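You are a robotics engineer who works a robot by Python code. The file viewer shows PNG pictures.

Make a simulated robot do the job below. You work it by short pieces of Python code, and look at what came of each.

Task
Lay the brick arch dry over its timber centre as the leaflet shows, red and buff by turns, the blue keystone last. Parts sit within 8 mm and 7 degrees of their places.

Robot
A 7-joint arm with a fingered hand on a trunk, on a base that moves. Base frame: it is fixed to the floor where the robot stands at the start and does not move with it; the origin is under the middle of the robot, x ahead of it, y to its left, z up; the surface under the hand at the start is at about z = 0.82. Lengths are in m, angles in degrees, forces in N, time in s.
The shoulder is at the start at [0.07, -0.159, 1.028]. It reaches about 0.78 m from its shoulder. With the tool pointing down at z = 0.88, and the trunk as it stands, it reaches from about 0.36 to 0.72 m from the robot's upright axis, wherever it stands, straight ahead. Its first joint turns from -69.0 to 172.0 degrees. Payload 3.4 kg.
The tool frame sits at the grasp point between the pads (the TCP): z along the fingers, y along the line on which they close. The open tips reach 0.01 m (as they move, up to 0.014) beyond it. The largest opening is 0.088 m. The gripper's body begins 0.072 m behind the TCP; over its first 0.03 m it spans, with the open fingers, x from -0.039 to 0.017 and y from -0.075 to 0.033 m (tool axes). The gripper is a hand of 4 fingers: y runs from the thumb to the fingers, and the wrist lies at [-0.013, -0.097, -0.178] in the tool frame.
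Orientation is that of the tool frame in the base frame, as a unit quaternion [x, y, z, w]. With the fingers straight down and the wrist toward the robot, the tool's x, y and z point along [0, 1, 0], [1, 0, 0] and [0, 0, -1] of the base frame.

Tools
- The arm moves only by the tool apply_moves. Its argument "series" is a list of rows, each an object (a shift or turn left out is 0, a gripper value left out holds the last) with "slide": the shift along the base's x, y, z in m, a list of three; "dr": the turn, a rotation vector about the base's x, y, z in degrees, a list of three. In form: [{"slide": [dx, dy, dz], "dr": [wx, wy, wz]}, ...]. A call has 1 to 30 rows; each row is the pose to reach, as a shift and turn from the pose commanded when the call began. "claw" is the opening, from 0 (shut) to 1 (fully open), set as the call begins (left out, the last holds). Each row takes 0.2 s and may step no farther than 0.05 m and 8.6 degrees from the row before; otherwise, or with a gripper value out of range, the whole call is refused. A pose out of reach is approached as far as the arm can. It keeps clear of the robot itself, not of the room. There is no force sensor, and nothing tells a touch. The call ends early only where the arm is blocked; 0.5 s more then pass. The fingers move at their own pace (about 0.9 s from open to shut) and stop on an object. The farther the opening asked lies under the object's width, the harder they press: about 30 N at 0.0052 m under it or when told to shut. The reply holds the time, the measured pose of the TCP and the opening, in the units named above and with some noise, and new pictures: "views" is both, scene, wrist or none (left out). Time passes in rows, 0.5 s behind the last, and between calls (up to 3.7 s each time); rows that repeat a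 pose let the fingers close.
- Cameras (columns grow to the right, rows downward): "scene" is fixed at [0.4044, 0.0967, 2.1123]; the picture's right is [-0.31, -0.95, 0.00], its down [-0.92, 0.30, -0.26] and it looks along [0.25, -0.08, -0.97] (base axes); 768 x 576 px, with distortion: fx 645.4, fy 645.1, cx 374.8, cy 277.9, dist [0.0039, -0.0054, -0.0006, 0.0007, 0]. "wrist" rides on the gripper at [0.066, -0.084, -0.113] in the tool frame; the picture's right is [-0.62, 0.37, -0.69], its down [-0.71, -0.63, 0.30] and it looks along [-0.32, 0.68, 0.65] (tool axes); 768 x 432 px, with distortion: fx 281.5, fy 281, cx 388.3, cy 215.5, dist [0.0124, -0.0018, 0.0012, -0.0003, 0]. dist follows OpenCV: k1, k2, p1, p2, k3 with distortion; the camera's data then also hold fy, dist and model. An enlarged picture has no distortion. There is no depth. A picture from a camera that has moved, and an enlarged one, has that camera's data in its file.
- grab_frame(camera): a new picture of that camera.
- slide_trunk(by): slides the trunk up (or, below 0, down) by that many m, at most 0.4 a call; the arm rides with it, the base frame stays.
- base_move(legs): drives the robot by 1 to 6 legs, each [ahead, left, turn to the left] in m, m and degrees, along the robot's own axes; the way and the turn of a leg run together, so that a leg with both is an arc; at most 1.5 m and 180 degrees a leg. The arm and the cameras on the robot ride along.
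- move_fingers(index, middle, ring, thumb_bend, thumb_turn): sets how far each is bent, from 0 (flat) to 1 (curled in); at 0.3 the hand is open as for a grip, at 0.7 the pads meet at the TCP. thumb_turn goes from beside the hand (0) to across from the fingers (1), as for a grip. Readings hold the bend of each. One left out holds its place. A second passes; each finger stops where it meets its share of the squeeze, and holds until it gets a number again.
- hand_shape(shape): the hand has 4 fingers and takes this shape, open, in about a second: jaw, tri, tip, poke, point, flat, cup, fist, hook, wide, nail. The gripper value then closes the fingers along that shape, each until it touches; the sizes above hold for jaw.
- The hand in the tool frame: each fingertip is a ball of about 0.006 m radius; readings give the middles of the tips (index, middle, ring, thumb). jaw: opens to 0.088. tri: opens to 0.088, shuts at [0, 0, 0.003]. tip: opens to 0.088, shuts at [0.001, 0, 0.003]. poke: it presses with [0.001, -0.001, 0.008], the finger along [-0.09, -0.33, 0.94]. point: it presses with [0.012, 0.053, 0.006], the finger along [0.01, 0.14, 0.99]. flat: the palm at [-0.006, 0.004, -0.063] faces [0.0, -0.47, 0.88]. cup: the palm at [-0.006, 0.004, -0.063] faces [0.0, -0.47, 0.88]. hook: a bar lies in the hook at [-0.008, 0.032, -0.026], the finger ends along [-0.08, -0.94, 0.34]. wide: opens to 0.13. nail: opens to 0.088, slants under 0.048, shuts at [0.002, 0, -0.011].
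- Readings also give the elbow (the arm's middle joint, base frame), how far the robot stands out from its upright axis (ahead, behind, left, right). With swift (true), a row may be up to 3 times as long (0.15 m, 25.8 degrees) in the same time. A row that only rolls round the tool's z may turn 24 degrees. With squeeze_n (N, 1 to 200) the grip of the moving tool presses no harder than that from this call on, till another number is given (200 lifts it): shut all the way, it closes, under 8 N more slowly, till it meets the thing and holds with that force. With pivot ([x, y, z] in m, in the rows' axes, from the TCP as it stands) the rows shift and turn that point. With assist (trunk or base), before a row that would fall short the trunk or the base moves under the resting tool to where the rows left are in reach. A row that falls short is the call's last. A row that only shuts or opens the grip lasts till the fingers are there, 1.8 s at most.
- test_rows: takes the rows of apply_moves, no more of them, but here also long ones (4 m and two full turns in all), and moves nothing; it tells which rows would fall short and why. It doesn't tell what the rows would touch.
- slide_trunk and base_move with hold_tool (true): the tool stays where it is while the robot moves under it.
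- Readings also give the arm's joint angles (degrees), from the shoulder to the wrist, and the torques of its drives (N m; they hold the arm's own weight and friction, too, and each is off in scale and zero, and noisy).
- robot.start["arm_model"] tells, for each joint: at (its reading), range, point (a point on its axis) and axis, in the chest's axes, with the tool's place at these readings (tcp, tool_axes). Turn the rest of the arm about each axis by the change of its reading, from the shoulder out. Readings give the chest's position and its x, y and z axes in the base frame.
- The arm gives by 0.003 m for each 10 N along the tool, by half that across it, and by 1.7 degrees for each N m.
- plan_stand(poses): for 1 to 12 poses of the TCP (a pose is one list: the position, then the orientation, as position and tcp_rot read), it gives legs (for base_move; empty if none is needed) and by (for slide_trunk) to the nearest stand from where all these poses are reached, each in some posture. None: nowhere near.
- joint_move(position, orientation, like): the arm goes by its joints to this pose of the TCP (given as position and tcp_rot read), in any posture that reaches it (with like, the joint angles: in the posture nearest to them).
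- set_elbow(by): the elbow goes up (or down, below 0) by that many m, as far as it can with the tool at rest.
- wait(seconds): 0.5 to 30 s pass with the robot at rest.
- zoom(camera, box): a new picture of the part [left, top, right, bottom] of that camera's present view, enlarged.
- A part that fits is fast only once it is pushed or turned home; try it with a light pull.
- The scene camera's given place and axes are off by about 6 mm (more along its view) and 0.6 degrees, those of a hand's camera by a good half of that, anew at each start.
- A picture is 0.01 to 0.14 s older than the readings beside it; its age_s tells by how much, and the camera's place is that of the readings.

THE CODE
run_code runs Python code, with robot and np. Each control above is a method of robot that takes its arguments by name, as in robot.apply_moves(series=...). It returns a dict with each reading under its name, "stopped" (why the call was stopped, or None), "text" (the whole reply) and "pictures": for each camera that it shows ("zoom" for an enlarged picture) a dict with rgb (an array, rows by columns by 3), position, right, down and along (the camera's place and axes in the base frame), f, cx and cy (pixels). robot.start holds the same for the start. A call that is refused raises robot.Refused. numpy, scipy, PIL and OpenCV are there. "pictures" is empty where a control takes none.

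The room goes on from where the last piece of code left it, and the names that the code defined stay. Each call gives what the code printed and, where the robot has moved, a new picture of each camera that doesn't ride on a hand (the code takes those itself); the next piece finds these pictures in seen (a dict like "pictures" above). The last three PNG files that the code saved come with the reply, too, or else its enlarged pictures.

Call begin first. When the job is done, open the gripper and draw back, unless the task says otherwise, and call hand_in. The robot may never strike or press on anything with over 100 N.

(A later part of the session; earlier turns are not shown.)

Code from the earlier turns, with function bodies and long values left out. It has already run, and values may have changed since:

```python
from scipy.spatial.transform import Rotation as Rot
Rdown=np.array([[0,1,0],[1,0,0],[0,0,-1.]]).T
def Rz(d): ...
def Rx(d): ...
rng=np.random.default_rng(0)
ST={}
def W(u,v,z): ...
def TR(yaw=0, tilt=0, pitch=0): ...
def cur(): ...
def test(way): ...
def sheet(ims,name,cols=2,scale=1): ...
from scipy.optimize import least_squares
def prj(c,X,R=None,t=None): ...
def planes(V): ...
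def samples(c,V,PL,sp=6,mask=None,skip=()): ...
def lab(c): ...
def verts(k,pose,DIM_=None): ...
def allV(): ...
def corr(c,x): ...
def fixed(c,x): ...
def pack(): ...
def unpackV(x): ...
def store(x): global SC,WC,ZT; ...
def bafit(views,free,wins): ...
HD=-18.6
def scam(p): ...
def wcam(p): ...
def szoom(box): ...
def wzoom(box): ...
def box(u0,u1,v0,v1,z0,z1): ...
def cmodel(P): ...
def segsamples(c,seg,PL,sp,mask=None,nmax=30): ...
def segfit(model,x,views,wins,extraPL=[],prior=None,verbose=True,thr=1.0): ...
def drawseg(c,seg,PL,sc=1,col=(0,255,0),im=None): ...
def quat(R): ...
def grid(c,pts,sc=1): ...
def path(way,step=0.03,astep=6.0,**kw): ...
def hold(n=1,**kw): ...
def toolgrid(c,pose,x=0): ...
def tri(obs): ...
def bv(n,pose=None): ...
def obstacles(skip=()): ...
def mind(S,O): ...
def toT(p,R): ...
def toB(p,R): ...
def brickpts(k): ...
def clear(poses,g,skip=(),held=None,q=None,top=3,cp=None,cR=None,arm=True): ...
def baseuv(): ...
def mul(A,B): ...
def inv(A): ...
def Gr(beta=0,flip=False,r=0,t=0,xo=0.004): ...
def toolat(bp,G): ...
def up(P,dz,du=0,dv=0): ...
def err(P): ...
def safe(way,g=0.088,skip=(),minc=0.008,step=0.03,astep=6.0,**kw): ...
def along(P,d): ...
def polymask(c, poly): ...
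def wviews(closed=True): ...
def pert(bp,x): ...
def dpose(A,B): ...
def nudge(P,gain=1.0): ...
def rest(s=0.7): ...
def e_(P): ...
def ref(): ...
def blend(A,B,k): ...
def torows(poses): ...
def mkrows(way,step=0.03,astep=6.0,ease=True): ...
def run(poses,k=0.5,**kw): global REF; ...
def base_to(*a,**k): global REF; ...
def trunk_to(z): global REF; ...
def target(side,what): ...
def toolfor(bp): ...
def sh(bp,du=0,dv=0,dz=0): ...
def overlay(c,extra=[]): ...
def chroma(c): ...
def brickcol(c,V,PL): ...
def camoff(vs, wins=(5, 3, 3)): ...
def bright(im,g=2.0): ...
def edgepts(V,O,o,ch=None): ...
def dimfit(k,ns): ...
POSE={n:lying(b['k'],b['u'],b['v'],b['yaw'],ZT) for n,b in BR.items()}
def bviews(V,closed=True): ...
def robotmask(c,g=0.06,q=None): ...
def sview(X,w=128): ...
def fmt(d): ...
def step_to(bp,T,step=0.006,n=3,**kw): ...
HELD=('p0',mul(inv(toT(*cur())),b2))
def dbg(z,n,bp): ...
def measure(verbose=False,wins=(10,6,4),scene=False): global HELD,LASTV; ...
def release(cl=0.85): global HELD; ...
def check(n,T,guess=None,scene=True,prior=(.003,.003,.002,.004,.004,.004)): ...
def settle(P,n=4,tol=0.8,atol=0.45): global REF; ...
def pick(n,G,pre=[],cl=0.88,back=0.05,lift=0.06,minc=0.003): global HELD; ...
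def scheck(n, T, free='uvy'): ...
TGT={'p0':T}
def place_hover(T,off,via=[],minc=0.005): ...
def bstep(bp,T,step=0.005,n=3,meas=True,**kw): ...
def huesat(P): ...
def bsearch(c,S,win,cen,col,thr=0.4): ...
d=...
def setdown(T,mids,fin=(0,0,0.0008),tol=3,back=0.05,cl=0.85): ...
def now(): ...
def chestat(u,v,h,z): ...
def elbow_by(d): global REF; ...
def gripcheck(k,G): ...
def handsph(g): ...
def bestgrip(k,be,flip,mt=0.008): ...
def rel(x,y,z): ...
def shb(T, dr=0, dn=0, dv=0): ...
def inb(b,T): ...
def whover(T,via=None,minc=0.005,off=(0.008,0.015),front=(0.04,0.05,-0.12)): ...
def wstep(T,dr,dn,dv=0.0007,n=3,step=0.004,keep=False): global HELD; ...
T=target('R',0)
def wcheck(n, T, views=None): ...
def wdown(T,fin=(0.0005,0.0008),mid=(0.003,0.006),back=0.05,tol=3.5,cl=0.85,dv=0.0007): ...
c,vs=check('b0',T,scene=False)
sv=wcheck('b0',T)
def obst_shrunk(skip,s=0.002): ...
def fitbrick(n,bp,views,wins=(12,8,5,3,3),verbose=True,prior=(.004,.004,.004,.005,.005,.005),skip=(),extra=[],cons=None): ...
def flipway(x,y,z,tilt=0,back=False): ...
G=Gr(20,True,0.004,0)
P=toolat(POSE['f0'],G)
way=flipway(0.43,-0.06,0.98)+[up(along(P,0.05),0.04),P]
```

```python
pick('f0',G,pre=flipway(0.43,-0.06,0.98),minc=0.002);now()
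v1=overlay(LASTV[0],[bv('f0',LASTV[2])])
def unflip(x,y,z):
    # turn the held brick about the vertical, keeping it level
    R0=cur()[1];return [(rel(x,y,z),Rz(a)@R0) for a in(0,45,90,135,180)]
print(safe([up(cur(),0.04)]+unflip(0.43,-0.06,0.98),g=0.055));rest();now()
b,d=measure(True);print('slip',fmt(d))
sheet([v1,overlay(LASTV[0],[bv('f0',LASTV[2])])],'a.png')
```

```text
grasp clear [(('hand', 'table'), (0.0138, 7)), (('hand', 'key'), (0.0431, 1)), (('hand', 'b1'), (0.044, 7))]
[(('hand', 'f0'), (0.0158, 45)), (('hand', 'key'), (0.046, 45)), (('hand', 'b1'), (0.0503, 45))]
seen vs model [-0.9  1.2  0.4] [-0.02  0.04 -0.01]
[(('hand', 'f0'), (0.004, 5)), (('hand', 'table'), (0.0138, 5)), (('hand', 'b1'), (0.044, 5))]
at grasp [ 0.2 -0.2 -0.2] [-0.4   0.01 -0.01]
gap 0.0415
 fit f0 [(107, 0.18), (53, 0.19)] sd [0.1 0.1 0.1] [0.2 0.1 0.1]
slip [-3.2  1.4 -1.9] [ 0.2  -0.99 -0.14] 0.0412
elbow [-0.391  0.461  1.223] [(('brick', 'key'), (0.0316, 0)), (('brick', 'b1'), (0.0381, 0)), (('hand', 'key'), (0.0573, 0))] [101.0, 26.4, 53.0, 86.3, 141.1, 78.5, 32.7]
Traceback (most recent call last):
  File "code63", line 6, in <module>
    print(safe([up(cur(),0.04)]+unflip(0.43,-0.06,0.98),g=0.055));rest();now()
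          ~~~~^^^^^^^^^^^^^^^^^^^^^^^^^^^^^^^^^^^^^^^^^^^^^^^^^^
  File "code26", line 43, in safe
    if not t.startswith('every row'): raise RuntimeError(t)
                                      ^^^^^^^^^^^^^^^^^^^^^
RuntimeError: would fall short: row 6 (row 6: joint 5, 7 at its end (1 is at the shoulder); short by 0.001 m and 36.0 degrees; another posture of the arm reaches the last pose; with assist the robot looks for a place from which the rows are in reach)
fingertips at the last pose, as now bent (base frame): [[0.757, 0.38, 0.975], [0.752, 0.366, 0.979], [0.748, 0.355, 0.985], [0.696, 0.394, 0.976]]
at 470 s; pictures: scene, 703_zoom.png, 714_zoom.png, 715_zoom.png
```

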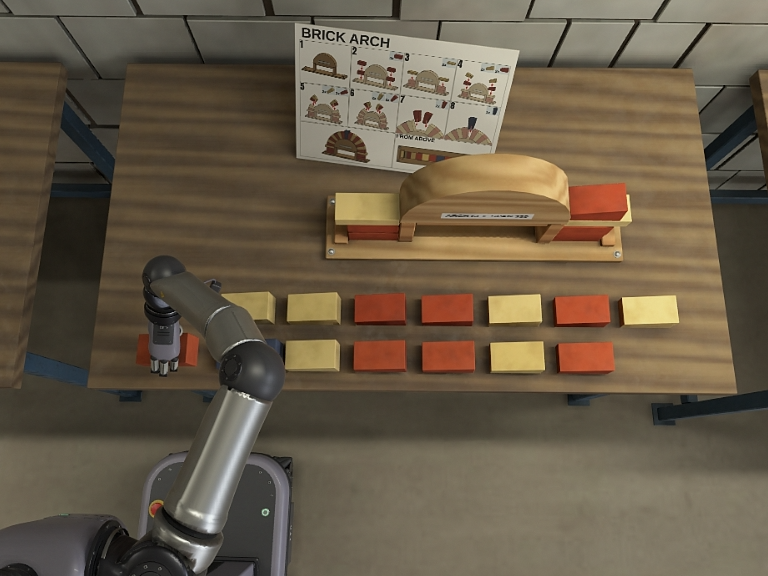

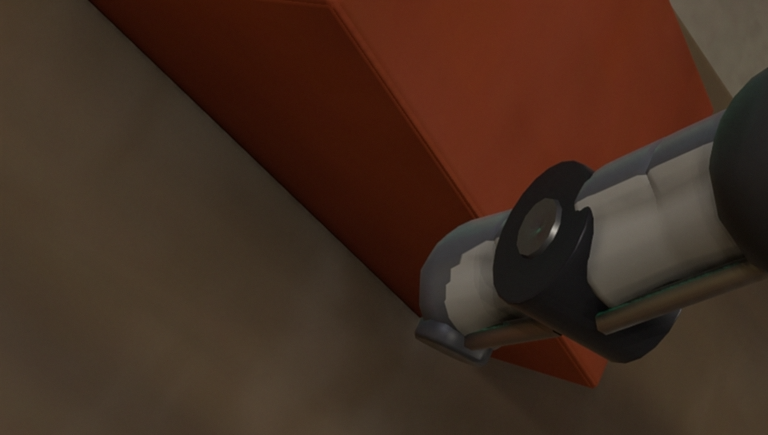

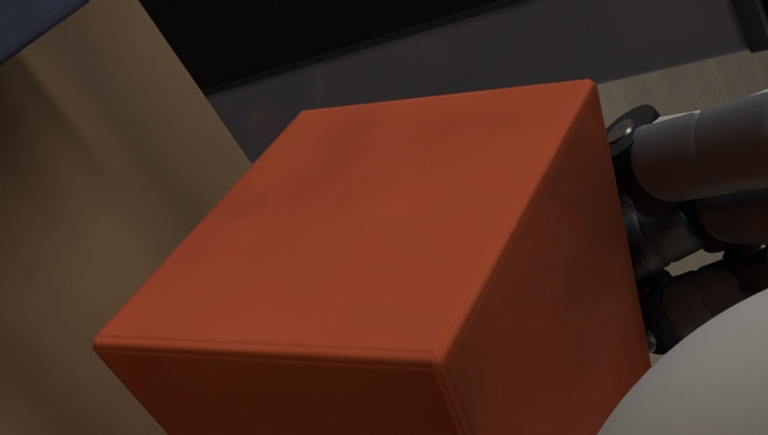

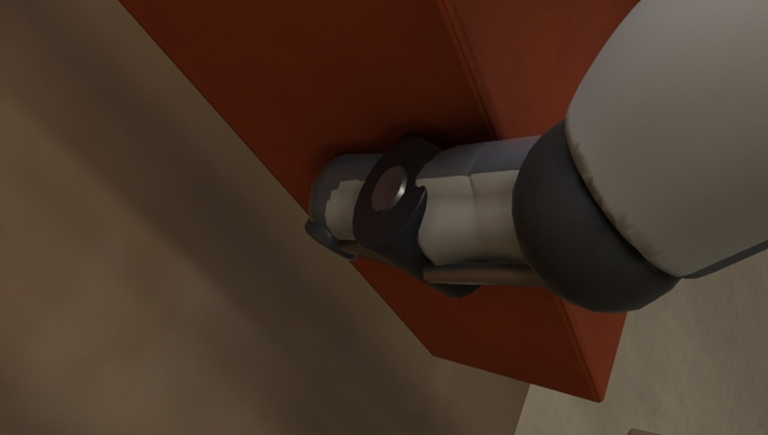

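```python
def unflip(x,y,z):
    R0=cur()[1];return [(rel(x,y,z),Rz(a)@R0) for a in(0,45,90,135,170)]
def flipway(x,y,z,tilt=0):
    return [(rel(x,y,z),Rz(HD+a)@Rx(tilt)@Rdown) for a in[-45,-90,-135,-165]]
print(safe([up(cur(),0.04)]+unflip(0.43,-0.06,0.98),g=0.055))
print(safe([(rel(0.43,-0.08,1.04),TR(0,-14))],g=0.055));rest();now()
b,d=measure(True);print('slip',fmt(d))
base_to(-0.35,0.15,g=0.055);base_to(-0.34,0.24,g=0.055)
T=target('L',0);TGT['f0']=T
b=whover(T)
```

```text
[(('brick', 'b1'), (0.0512, 0)), (('brick', 'key'), (0.0512, 0)), (('hand', 'key'), (0.0734, 0))]
[(('brick', 'b1'), (0.115, 0)), (('brick', 'key'), (0.1151, 0)), (('brick', 'b2'), (0.1431, 0))]
elbow [-0.37   0.382  1.368] [(('brick', 'b1'), (0.153, 0)), (('brick', 'key'), (0.1531, 0)), (('brick', 'b2'), (0.1811, 0))] [138.5, 31.3, 47.8, 131.8, 72.8, 67.1, -87.4]
 fit f0 [(93, 0.27), (55, 0.12)] sd [0.1 0.1 0.1] [0.2 0.1 0.1]
slip [-2.4  0.4  0.9] [ 1.09  0.29 -1.7 ]
base [-0.353  0.153  0.1  ]
base [-0.337  0.239 -0.1  ]
[(('brick', 'centre'), (0.0088, 9)), (('brick', 'legL'), (0.0156, 9)), (('brick', 'i1'), (0.0156, 9))]
arm [ 0.8 -1.1  1.1] [ 0.01 -0.07 -0.09]
 fit f0 [(113, 0.28), (54, 0.17)] sd [0.1 0.1 0.1] [0.2 0.1 0.1]
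slip [-0.2 -0.5 -0.5] [-1.15 -0.28  2.2 ] | out 7.5 v -1.6 up 15.6 | rot uvz [-1.14 -0.35  2.1 ]
 fit f0 [(25, 0.1)] sd [0.1 0.2 0.1] [0.1 0.1 0.2]
scene-wrist [ 1.3 -0.2  0. ] [ 0. -0. -0.]
elbow [-0.085  0.538  1.315] [(('brick', 'centre'), (0.0073, 0)), (('brick', 'i1'), (0.0153, 0)), (('brick', 'legL'), (0.0159, 0))] [122.4, 24.0, 43.1, 96.5, 73.2, 53.4, -108.3]
at 490 s; pictures: scene, a.png
```

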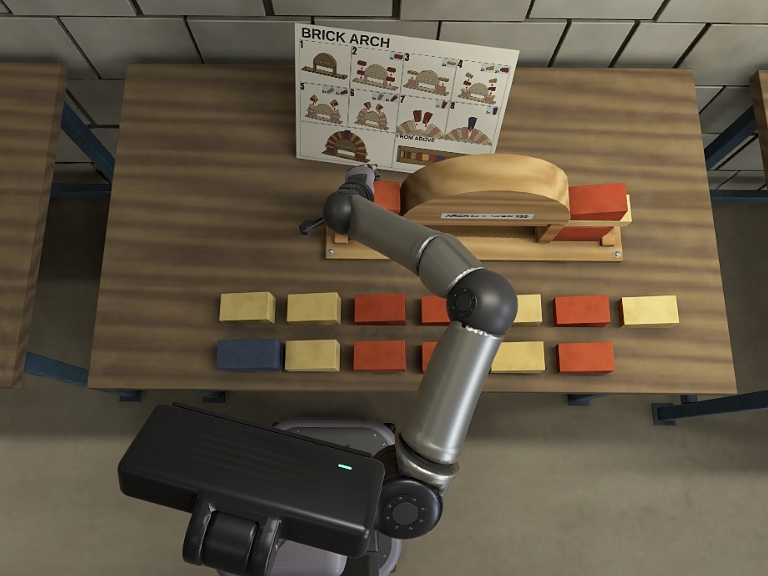

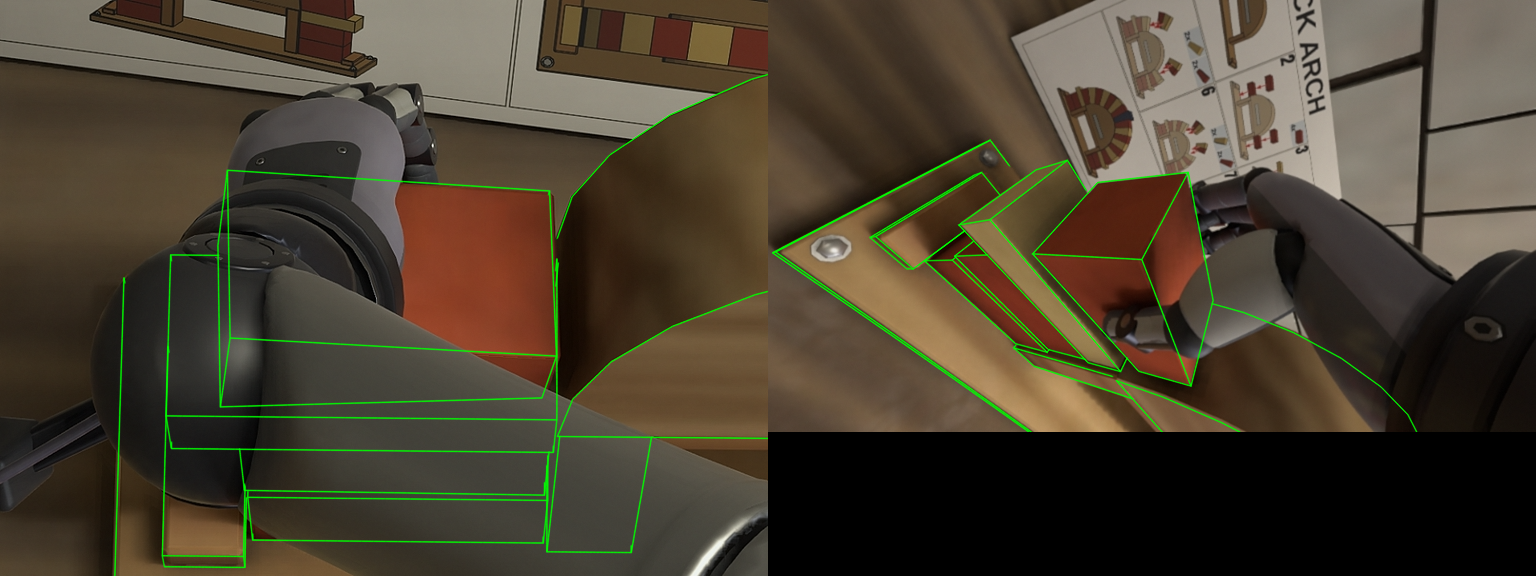

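```python
c=wdown(T,fin=(0.0008,0.0008))
print(safe([up(cur(),0.04,-0.03,0),(W(-0.38,0.68,1.08),TR(0,0))]))
base_to(-0.5,0.19)
sv=wcheck('f0',T);sheet([overlay(sv),overlay(c)],'a.png')
```

```text
arm err [-0.1  0.3  0.3] [ 0.18 -0.09 -0.03] | slip [ 0.2 -0.2 -4.5] [-2.37  2.51 -0.07] | out 2.5 v 0.8 up 1.9 | rot uvz [-2.19  2.42 -0.11]
arm err [ 0.6 -0.3 -0.8] [ 0.03  0.13 -0.3 ] | slip [-0.5 -0.3  4.9] [ 2.79 -2.1  -1.1 ] | out 1.1 v 0.1 up 4.9 | rot uvz [ 2.83 -1.96 -1.39]
Traceback (most recent call last):
  File "code65", line 1, in <module>
    c=wdown(T,fin=(0.0008,0.0008))
  File "code60", line 16, in wdown
    assert np.abs(e).max()<tol and np.abs(a).max()<3
           ^^^^^^^^^^^^^^^^^^^^^^^^^^^^^^^^^^^^^^^^^
AssertionError
at 497 s; pictures: scene, 747_zoom.png, 753_zoom.png, 754_zoom.png
```

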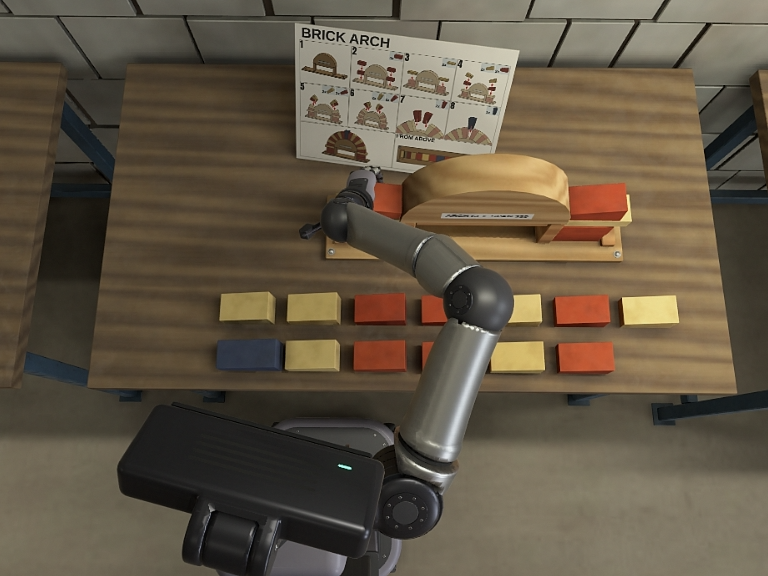

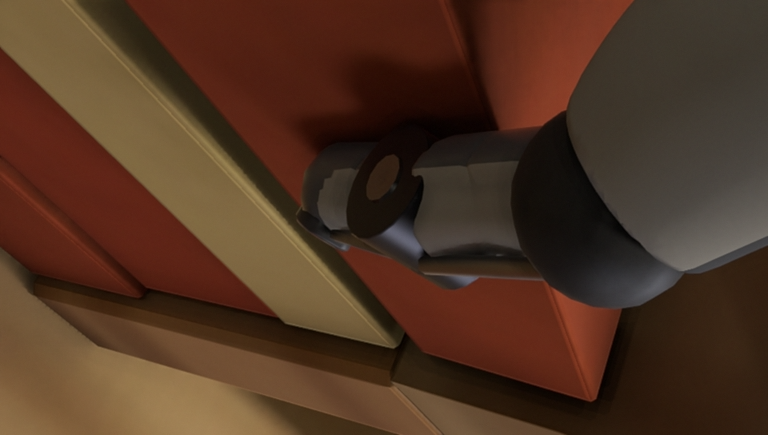

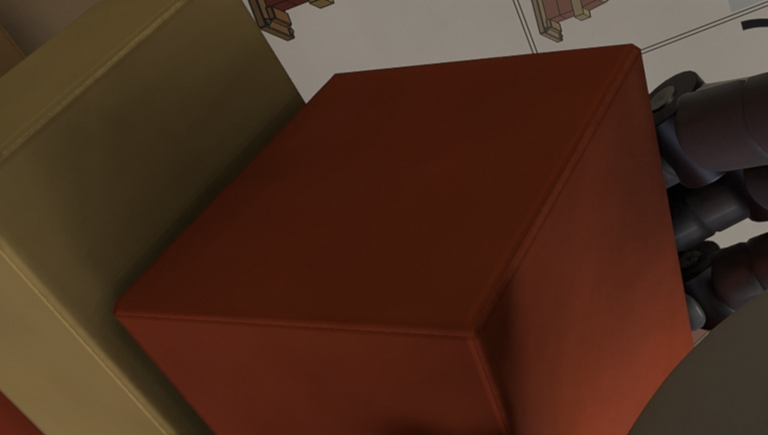

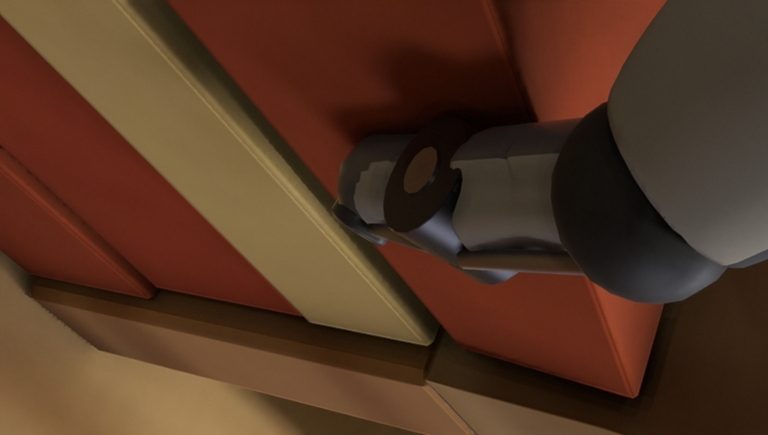

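```python
def score(n,bp,views):
    ex=obst_shrunk((n,'table','wall'));V=bv(n,bp);good=0;tot=0
    for c in views:
        col=brickcol(c,V,ex)
        if col is None:continue
        S=samples(c,V,ex+[planes(V)],c.get('sp',6),c.get('mask'))
        if not len(S):continue
        S=S[S[:,7]>0]
        if not len(S):continue
        m,ok,g=bsearch(c,S,5,prj(c,V.mean(0))[0],col)
        r=((prj(c,edgepts(V,S,c['t']))-m)*S[:,5:7]).sum(1)
        good+=(ok*np.exp(-0.5*(r/1.2)**2)).sum();tot+=len(S)
    return good/max(tot,1)
def measure(verbose=False,wins=(10,6,4),big=False):
    global HELD,LASTV,LASTS
    n=HELD[0];Tt=toT(*cur());bp0=mul(Tt,HELD[1]);ft=np.array(ST['fingertips'])
    mid=Tt[0]+Tt[1]@((ft[:2].mean(0)+ft[3])/2)
    cons=lambda b:[(mid-b[0])@b[1][:,1]/0.00012]
    c,zs=bviews(bv(n,bp0));cand=[]
    st=[bp0,fitbrick(n,bp0,[c],(4,3),verbose=False,cons=cons),fitbrick(n,bp0,[c],wins,verbose=False,cons=cons)]
    if big:
        for a in(-16,-8,8,16):
            Rr=Rot.from_rotvec(Tt[1][:,1]*np.radians(a)).as_matrix()
            st.append(fitbrick(n,(mid+Rr@(bp0[0]-mid),Rr@bp0[1]),[c],wins,verbose=False,cons=cons))
    for s in st:
        b=fitbrick(n,s,zs,(9,6,4,3),verbose=False,cons=cons);cand.append((score(n,b,zs),b))
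    sc,b2=max(cand,key=lambda t:t[0]);LASTS=sc
    if verbose or sc<0.6:print(' scores',[round(s,2) for s,_ in cand])
    d=dpose(b2,bp0);HELD=(n,mul(inv(Tt),b2));LASTV=(c,zs,b2)
    return b2,d
b,d=measure(True);print(fmt(d),inb(b,T))
c,zs,b=LASTV
sheet([dbg(z,'f0',b) for z in zs],'a.png')
```

```text
scores [np.float64(0.86), np.float64(0.8), np.float64(0.8)]
[-0.1 -0.1  0.2] [-0.13  0.3   0.09] out 1.2 v -0.0 up 5.1 | rot uvz [ 2.7  -1.67 -1.31]
at 497 s; pictures: a.png
```

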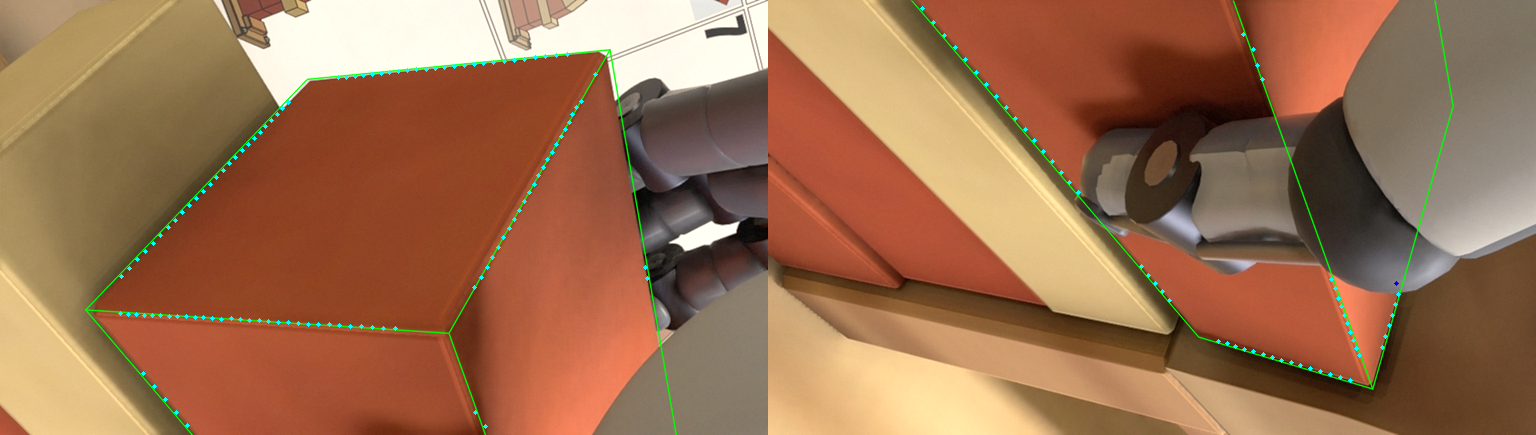

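```python
HPOLY=np.array([(328,312),(348,298),(392,294),(412,258),(436,236),(470,222),(474,170),(485,160),(560,180),(680,255),(768,235),(768,432),(590,432),(520,318),(440,356),(400,355),(375,354),(335,346)],float)
b,d=measure(True);print(fmt(d),inb(b,T))
def wfinish(T,fin=(0.0008,0.0008),dv=0.0007,tol=3.0,back=0.05,cl=0.85):
    n=HELD[0]
    for i in range(2):
        b=wstep(T,*fin,dv=dv,n=2,step=0.003);e,a=dpose(b,T)
        if np.abs(e).max()<tol and np.abs(a).max()<2.5:break
        if LASTS<0.6 or (T[1].T@e)[2]<0:raise RuntimeError('look first')
    else:raise RuntimeError('look first')
    release(cl)
    print(safe([along(cur(),back)],g=0.075,minc=0.0005,step=0.012))
    c,vs=check(n,T,scene=False);return c
def wdown(T,fin=(0.0008,0.0008),mid=(0.003,0.006),**k):
    wstep(T,*mid,dv=k.get('dv',0.0007),n=1)
    return wfinish(T,fin,**k)
c=wfinish(T)
print(safe([up(cur(),0.04,-0.03,0),(W(-0.38,0.68,1.08),TR(0,0))]))
base_to(-0.52,0.19)
sv=wcheck('f0',T);sheet([overlay(sv),overlay(c)],'a.png')
```

```text
scores [np.float64(0.85), np.float64(0.84), np.float64(0.84)]
[ 0.   0.  -0.1] [-0.25  0.06  0.  ] out 1.2 v 0.0 up 5.0 | rot uvz [ 2.45 -1.61 -1.3 ]
 scores [np.float64(0.6), np.float64(0.52), np.float64(0.37)]
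arm err [-0.1 -0.2 -0.4] [-0.    0.31 -0.35] | slip [ 0.2 -0.3 -1.7] [-1.7   0.51 -1.24] | out 0.6 v 0.1 up -1.4 | rot uvz [-1.7   0.81 -1.6 ]
[(('hand', 'f0'), (0.0047, 0)), (('hand', 'i1'), (0.0211, 0)), (('hand', 'legL'), (0.0327, 0))]
 fit f0 [(135, 0.39), (46, 0.15)] sd [0.1 0.1 0.1] [0.2 0.1 0.1]
f0 off target [-0.2 -0.8 -0.9] [ 0.3  -0.19 -0.29]
[(('hand', 'f0'), (0.0242, 0)), (('hand', 'centre'), (0.0668, 0)), (('hand', 'i1'), (0.0756, 0))]
base [-0.528  0.187  0.2  ]
 fit f0 [(154, 0.58)] sd [0.1 0.2 0.4] [0.2 0.1 0.2]
f0 placed: out 0.4 v -1.2 up 0.4 | rot uvz [-0.03  0.17 -0.07]
at 511 s; pictures: scene, a.png
```

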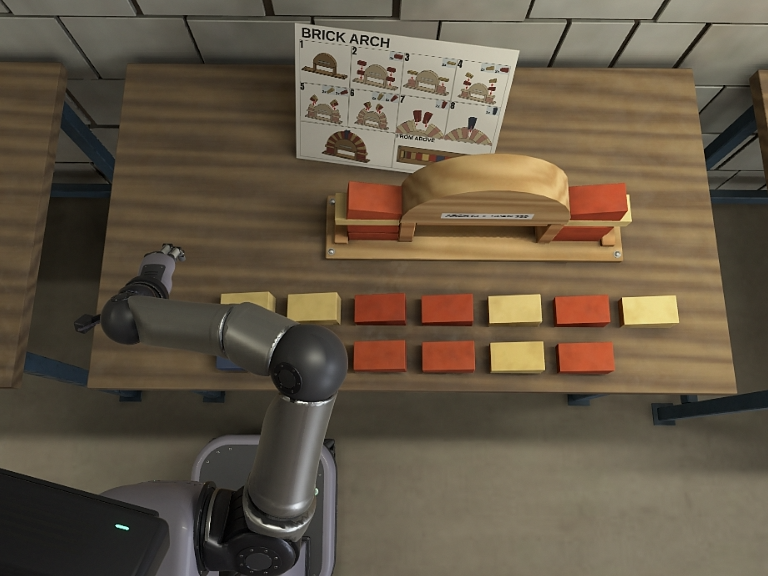

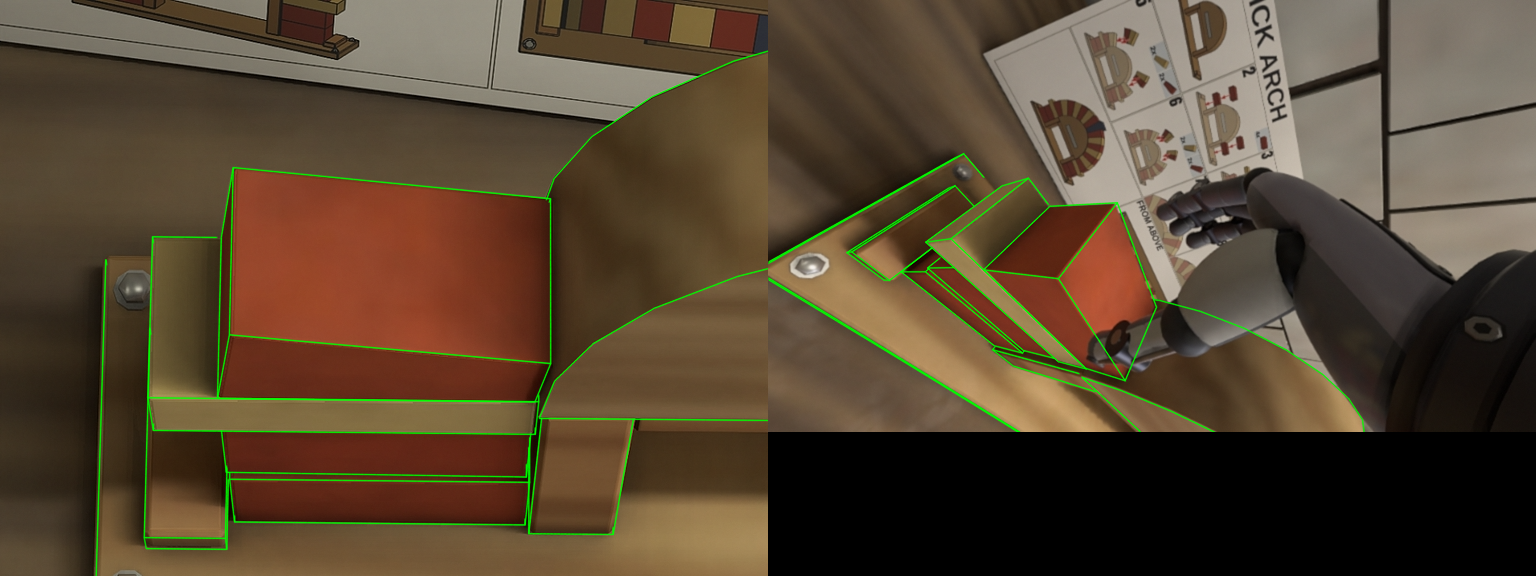

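```python
def fetchL(n,G,x=0.43,y=-0.06,z=0.98,tilt=None):
    pick(n,G,pre=[(rel(x,y,z),TR(0))]+flipway(x,y,z),minc=0.001);now()
    print(safe([up(cur(),0.04)]+unflip(x,y,z),g=0.055))
def carry(T,x=0.43,y=-0.08,z=1.05):
    R=toolfor(T)[1];print(safe([(rel(x,y,z),R)],g=0.055));rest()
    b,d=measure(True,big=True);print('carry slip',fmt(d))
fetchL('b1',Gr(22,True,0.004,0))
T=target('L',1);TGT['b1']=T
carry(T)
base_to(-0.34,0.24,g=0.055)
b=whover(T)
```

```text
grasp clear [(('hand', 'key'), (0.0103, 7)), (('hand', 'table'), (0.0135, 7)), (('hand', 'i1'), (0.0348, 4))]
[(('hand', 'key'), (0.011, 50)), (('hand', 'b1'), (0.0158, 50)), (('hand', 'i1'), (0.0348, 49))]
seen vs model [ 0.1  1.5 -0. ] [-0.01  0.01  0.09]
[(('hand', 'b1'), (0.0031, 5)), (('hand', 'key'), (0.0103, 5)), (('hand', 'table'), (0.0135, 5))]
at grasp [ 0.6 -0.6 -0.4] [-0.04 -0.11  0.03]
gap 0.0419
 scores [np.float64(0.16), np.float64(0.55), np.float64(0.55)]
slip [-2.6  0.2 -1.6] [-1.04 -0.14  1.19] 0.0419
elbow [-0.279  0.524  1.211] [(('hand', 'key'), (0.0265, 0)), (('brick', 'b2'), (0.031, 0)), (('brick', 'key'), (0.0382, 0))] [98.2, 23.7, 53.7, 73.3, 143.4, 83.9, 26.2]
[(('brick', 'key'), (0.0389, 0)), (('hand', 'key'), (0.0449, 0)), (('hand', 'i1'), (0.0462, 0))]
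[(('brick', 'key'), (0.0851, 0)), (('brick', 'b2'), (0.1131, 0)), (('brick', 'f2'), (0.1131, 0))]
 scores [np.float64(0.56), np.float64(0.69), np.float64(0.69), np.float64(0.35), np.float64(0.69), np.float64(0.71), np.float64(0.42)]
carry slip [-1.8  0.2  1.9] [-2.04  1.34 -0.8 ]
base [-0.34  0.24  0.2 ]
[(('brick', 'centre'), (0.0088, 10)), (('brick', 'f0'), (0.0149, 10)), (('hand', 'f0'), (0.0286, 10))]
arm [-0.5  0.4  0.1] [ 0.06 -0.07  0.03]
 scores [np.float64(0.8), np.float64(0.84), np.float64(0.74)]
slip [-0.6 -1.  -2.6] [ 0.06  0.08 -0.66] | out 8.3 v -0.5 up 12.2 | rot uvz [ 0.12  0.   -0.64]
 no view
scene-wrist [0. 0. 0.] [0. 0. 0.]
elbow [-0.039  0.52   1.311] [(('brick', 'centre'), (0.0089, 0)), (('brick', 'f0'), (0.0121, 0)), (('hand', 'f0'), (0.0286, 0))] [125.6, 35.3, 48.3, 100.1, 76.2, 52.6, -111.8]
at 549 s; pictures: scene, a.png
```

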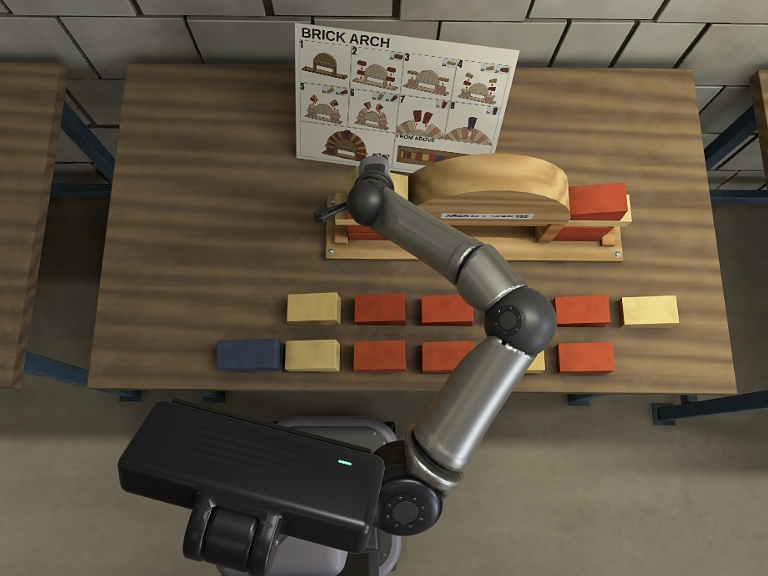

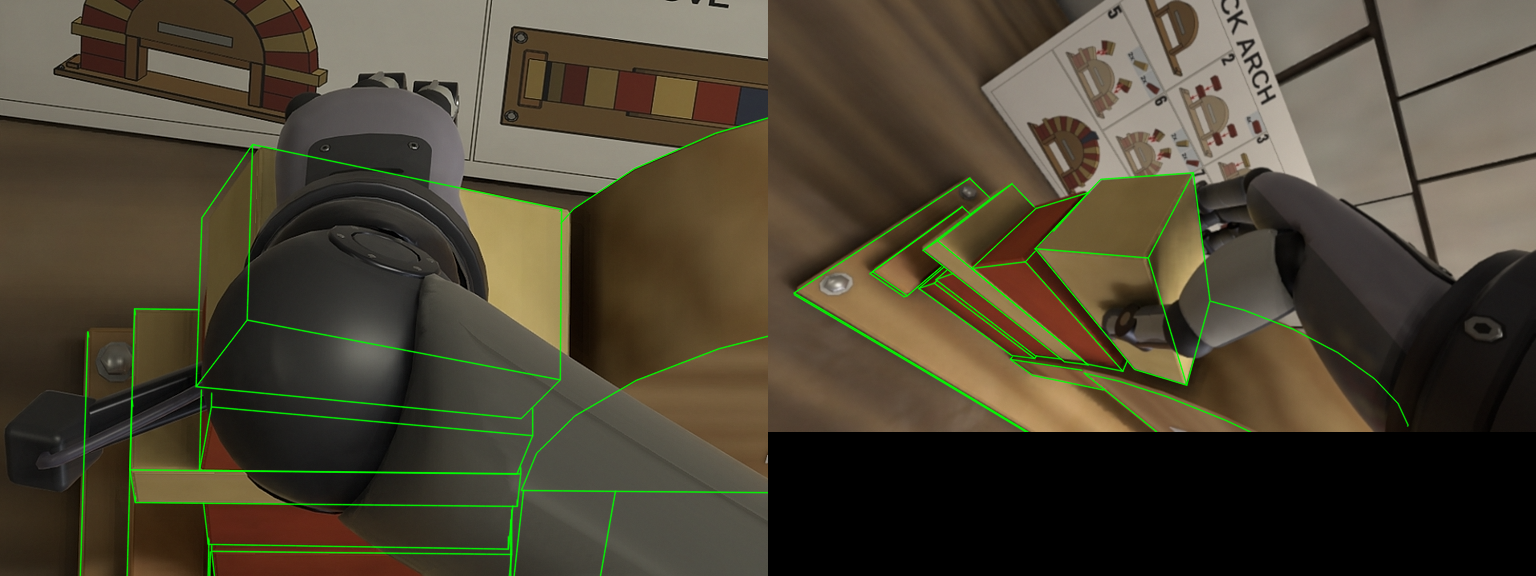

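```python
c=wdown(T)
print(safe([up(cur(),0.04,-0.03,0),(W(-0.3,0.67,1.1),TR(0,0))]))
base_to(0.15,0.15)
sv=wcheck('b1',T);sheet([overlay(sv),overlay(c)],'a.png')
```

```text
scores [np.float64(0.31), np.float64(0.55), np.float64(0.6)]
arm err [-2.   1.  -0.3] [ 0.    0.06 -0.16] | slip [ 1.4  0.2 -2.2] [-2.44  1.75  1.59] | out 2.8 v 1.9 up 3.4 | rot uvz [-2.44  1.81  1.43]
arm err [-0.5 -0.   0.8] [-0.04 -0.25 -0.22] | slip [-1.1 -0.1  4.1] [ 3.42 -2.52 -3.49] | out 3.7 v 0.5 up 5.0 | rot uvz [ 3.38 -2.76 -3.72]
arm err [-0.3  0.6 -0.1] [ 0.16  0.06 -0.2 ] | slip [ 0.6 -0.1  1.4] [-0.13 -1.    1.05] | out 1.0 v 1.2 up 2.1 | rot uvz [ 0.03 -0.94  0.85]
[(('hand', 'b1'), (0.0044, 0)), (('hand', 'f0'), (0.0193, 0)), (('hand', 'centre'), (0.0367, 0))]
 fit b1 [(138, 0.39), (45, 0.16)] sd [0.1 0.1 0.1] [0.1 0.1 0.1]
b1 off target [-0.6  1.3 -0.4] [ 0.39 -0.28 -0.11]
[(('hand', 'b1'), (0.0196, 0)), (('hand', 'f0'), (0.07, 9)), (('hand', 'centre'), (0.0723, 0))]
base [ 0.149  0.144 -0.2  ]
 fit b1 [(160, 0.51)] sd [0.1 0.2 0.4] [0.2 0.2 0.2]
b1 placed: out 0.3 v 0.1 up 0.4 | rot uvz [-0.02  0.05  0.04]
at 568 s; pictures: scene, a.png
```

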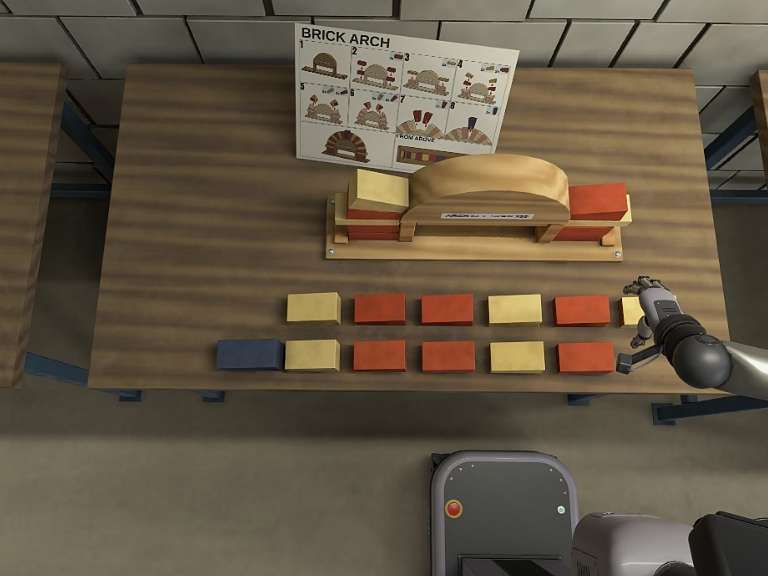

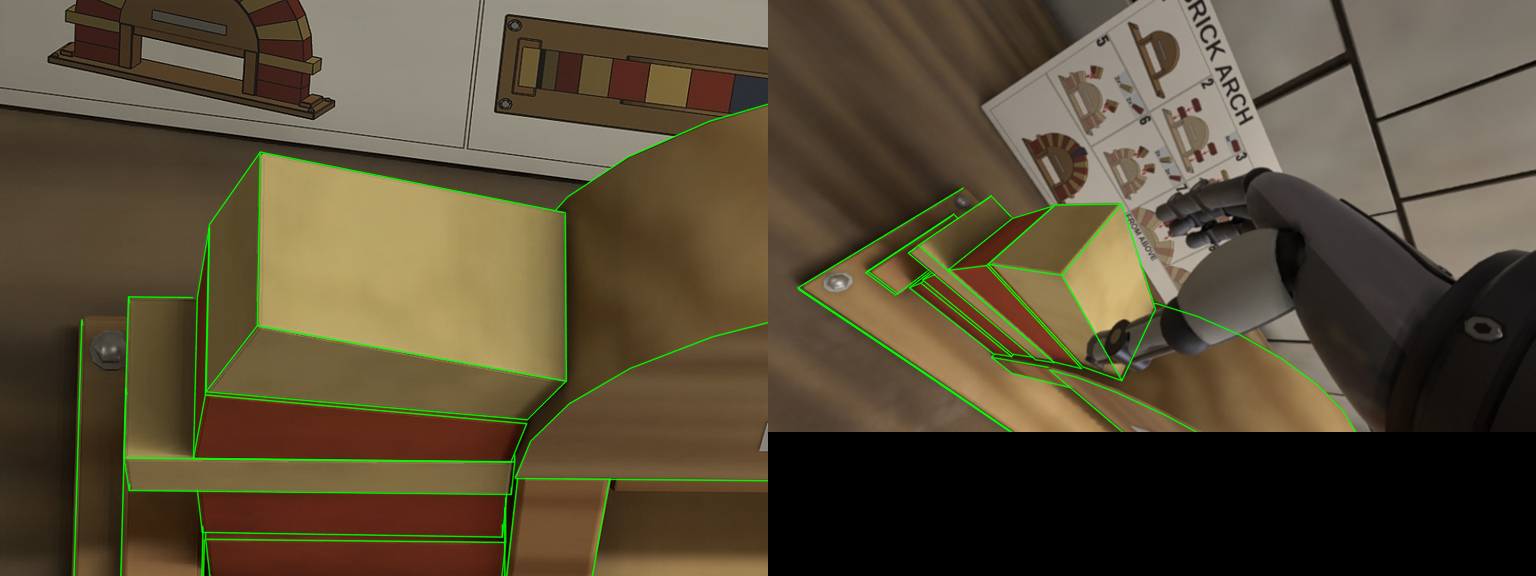

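```python
def measure(verbose=False,wins=(10,6,4),big=False):
    global HELD,LASTV,LASTS
    n=HELD[0];Tt=toT(*cur());bp0=mul(Tt,HELD[1]);ft=np.array(ST['fingertips'])
    m_=(ft[:2].mean(0)+ft[3])/2;m_[1]=0.5*m_[1]-0.0005
    mid=Tt[0]+Tt[1]@m_
    cons=lambda b:[(mid-b[0])@b[1][:,1]/0.0003]
    c,zs=bviews(bv(n,bp0));cand=[]
    st=[bp0,fitbrick(n,bp0,[c],(4,3),verbose=False,cons=cons),fitbrick(n,bp0,[c],wins,verbose=False,cons=cons)]
    if big:
        for a in(-16,-8,8,16):
            Rr=Rot.from_rotvec(Tt[1][:,1]*np.radians(a)).as_matrix()
            st.append(fitbrick(n,(mid+Rr@(bp0[0]-mid),Rr@bp0[1]),[c],wins,verbose=False,cons=cons))
    for s in st:
        b=fitbrick(n,s,zs,(12,9,6,4,3),verbose=False,cons=cons);cand.append((score(n,b,zs),b))
    sc,b2=max(cand,key=lambda t:t[0])
    if sc<0.75:
        for k in range(3):
            s=pert(b2,rng.normal(size=6)*[.001,.001,.001,.002,.002,.002])
            b=fitbrick(n,s,zs,(14,9,6,4,3),verbose=False,cons=cons);cand.append((score(n,b,zs),b))
        sc,b2=max(cand,key=lambda t:t[0])
    LASTS=sc
    if verbose or sc<0.7:print(' scores',[float(round(s,2)) for s,_ in cand],'y off %.1f'%((mid-b2[0])@b2[1][:,1]*1000))
    d=dpose(b2,bp0);HELD=(n,mul(inv(Tt),b2));LASTV=(c,zs,b2)
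    return b2,d
pick('b7',Gr(22,False,0.004,0.0005),minc=0.001);now()
T=target('R',1);TGT['b7']=T
print(safe([up(cur(),0.06)],g=0.055));carry(T)
base_to(0.06,0.24,g=0.055)
b=whover(T)
```

```text
grasp clear [(('hand', 'table'), (0.0113, 7)), (('hand', 'plate'), (0.0525, 6)), (('hand', 'f6'), (0.0587, 0))]
[(('hand', 'b7'), (0.0158, 12)), (('hand', 'plate'), (0.0531, 12)), (('hand', 'table'), (0.0593, 12))]
seen vs model [ 1.5 -0.8  0.4] [0.07 0.02 0.09]
[(('hand', 'b7'), (0.0025, 5)), (('hand', 'table'), (0.0113, 5)), (('hand', 'plate'), (0.0525, 3))]
at grasp [0.8 0.1 1.1] [ 0.33  0.05 -0.06]
gap 0.0432
 scores [0.89, 0.89, 0.89] y off 1.4
slip [ 0.3 -2.1 -0.5] [ 0.35  0.67 -0.74] 0.0428
elbow [0.557 0.345 1.224] [(('brick', 'b6'), (0.0401, 0)), (('brick', 'f6'), (0.0403, 0)), (('brick', 'table'), (0.0574, 0))] [114.6, 64.6, 38.2, 115.5, 47.8, 27.7, -97.9]
[(('brick', 'b6'), (0.0413, 0)), (('brick', 'f6'), (0.0415, 0)), (('hand', 'plate'), (0.072, 0))]
[(('brick', 'b6'), (0.0614, 0)), (('brick', 'f6'), (0.0614, 0)), (('hand', 'b6'), (0.0788, 0))]
 scores [0.89, 0.89, 0.89, 0.89, 0.89, 0.89, 0.89] y off 2.2
carry slip [-0.3 -0.8  0.9] [ 0.03 -0.18  0.6 ]
base [0.058 0.241 0.   ]
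[(('brick', 'centre'), (0.0088, 11)), (('brick', 'b0'), (0.0154, 11)), (('hand', 'b0'), (0.0271, 11))]
arm [ 0.  -1.4 -2.5] [ 0.2   0.15 -0.04]
 scores [0.86, 0.77, 0.77] y off 0.8
slip [-0.4  1.5  0.2] [-0.33  0.22 -0.41] | out 6.9 v 0.1 up 12.9 | rot uvz [-0.13  0.36 -0.45]
 fit b7 [(27, 0.19)] sd [0.1 5.9 0.1] [0.1 0.1 0.2]
scene-wrist [-0.7 -1.1 -0. ] [ 0.    0.   -0.02]
elbow [0.383 0.507 1.311] [(('brick', 'centre'), (0.0074, 0)), (('brick', 'b0'), (0.0128, 0)), (('hand', 'b0'), (0.0247, 0))] [126.6, 40.4, 46.5, 100.1, 82.0, 44.3, -115.8]
at 595 s; pictures: scene, a.png
```

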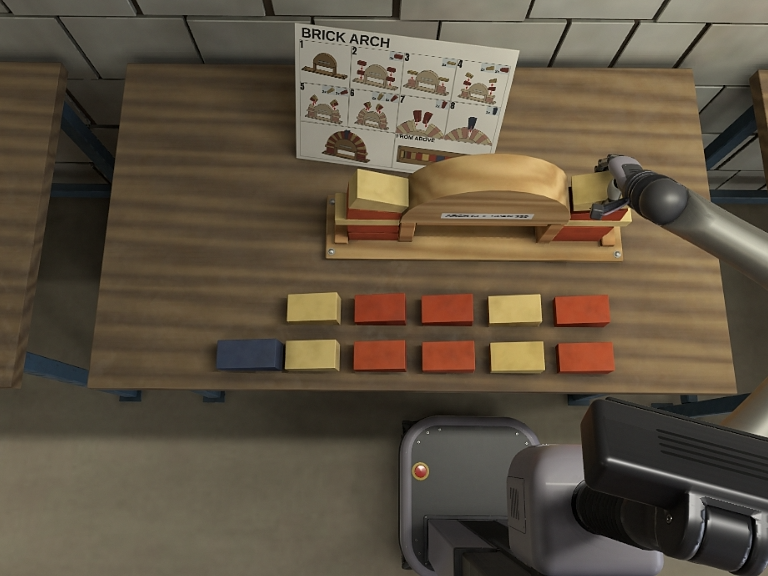

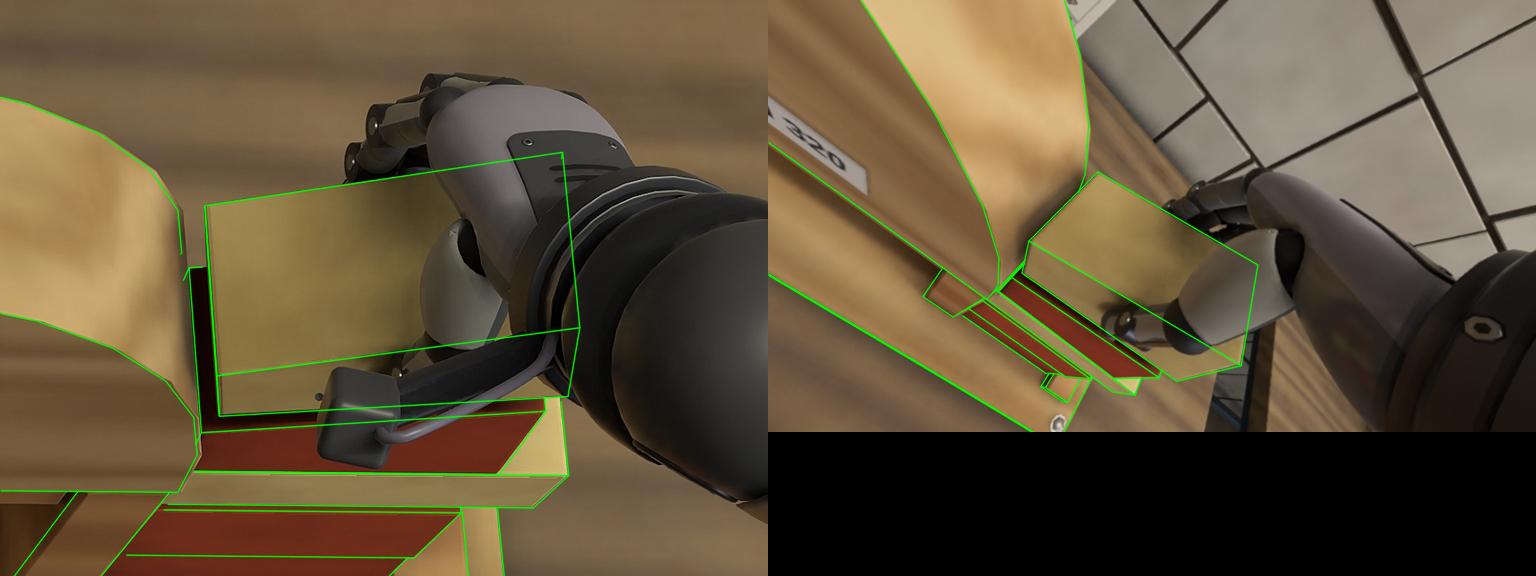

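```python
c=wdown(T)
print(safe([up(cur(),0.04,0.02,0),(W(0.2,0.68,1.14),TR(0,0)),(W(0.0,0.66,1.06),TR(0,0))]))
base_to(-0.22,0.16)
sv=wcheck('b7',T);sheet([overlay(sv),overlay(c)],'a.png')
```

```text
arm err [ 0.9 -0.8  0.8] [ 0.19  0.   -0.2 ] | slip [ 0.9 -0.7 -0.7] [-0.02  0.57  0.14] | out 4.9 v -0.8 up 5.6 | rot uvz [ 0.17  0.57 -0.06]
arm err [ 0.8 -0.3 -0.1] [-0.17 -0.31  0.04] | slip [0.2 0.2 0.2] [ 0.17 -0.07 -0.09] | out 1.9 v 0.5 up 0.6 | rot uvz [-0.01 -0.38 -0.05]
[(('hand', 'b7'), (0.0045, 0)), (('hand', 'b0'), (0.0194, 0)), (('hand', 'centre'), (0.0426, 0))]
 fit b7 [(78, 0.07), (47, 0.04)] sd [0.  0.1 0.3] [0.2 0.4 0.2]
b7 off target [ 1.  -0.7 -0.2] [ 1.36 -0.61  0.09]
[(('hand', 'b7'), (0.0253, 0)), (('hand', 'centre'), (0.052, 12)), (('hand', 'b0'), (0.0815, 0))]
base [-0.211  0.165 -0.1  ]
 fit b7 [(132, 0.36)] sd [0.2 0.2 0.4] [0.1 0.2 0.2]
b7 placed: out 1.4 v -0.3 up -0.0 | rot uvz [-0.02  0.03 -0.06]
at 612 s; pictures: scene, a.png
```

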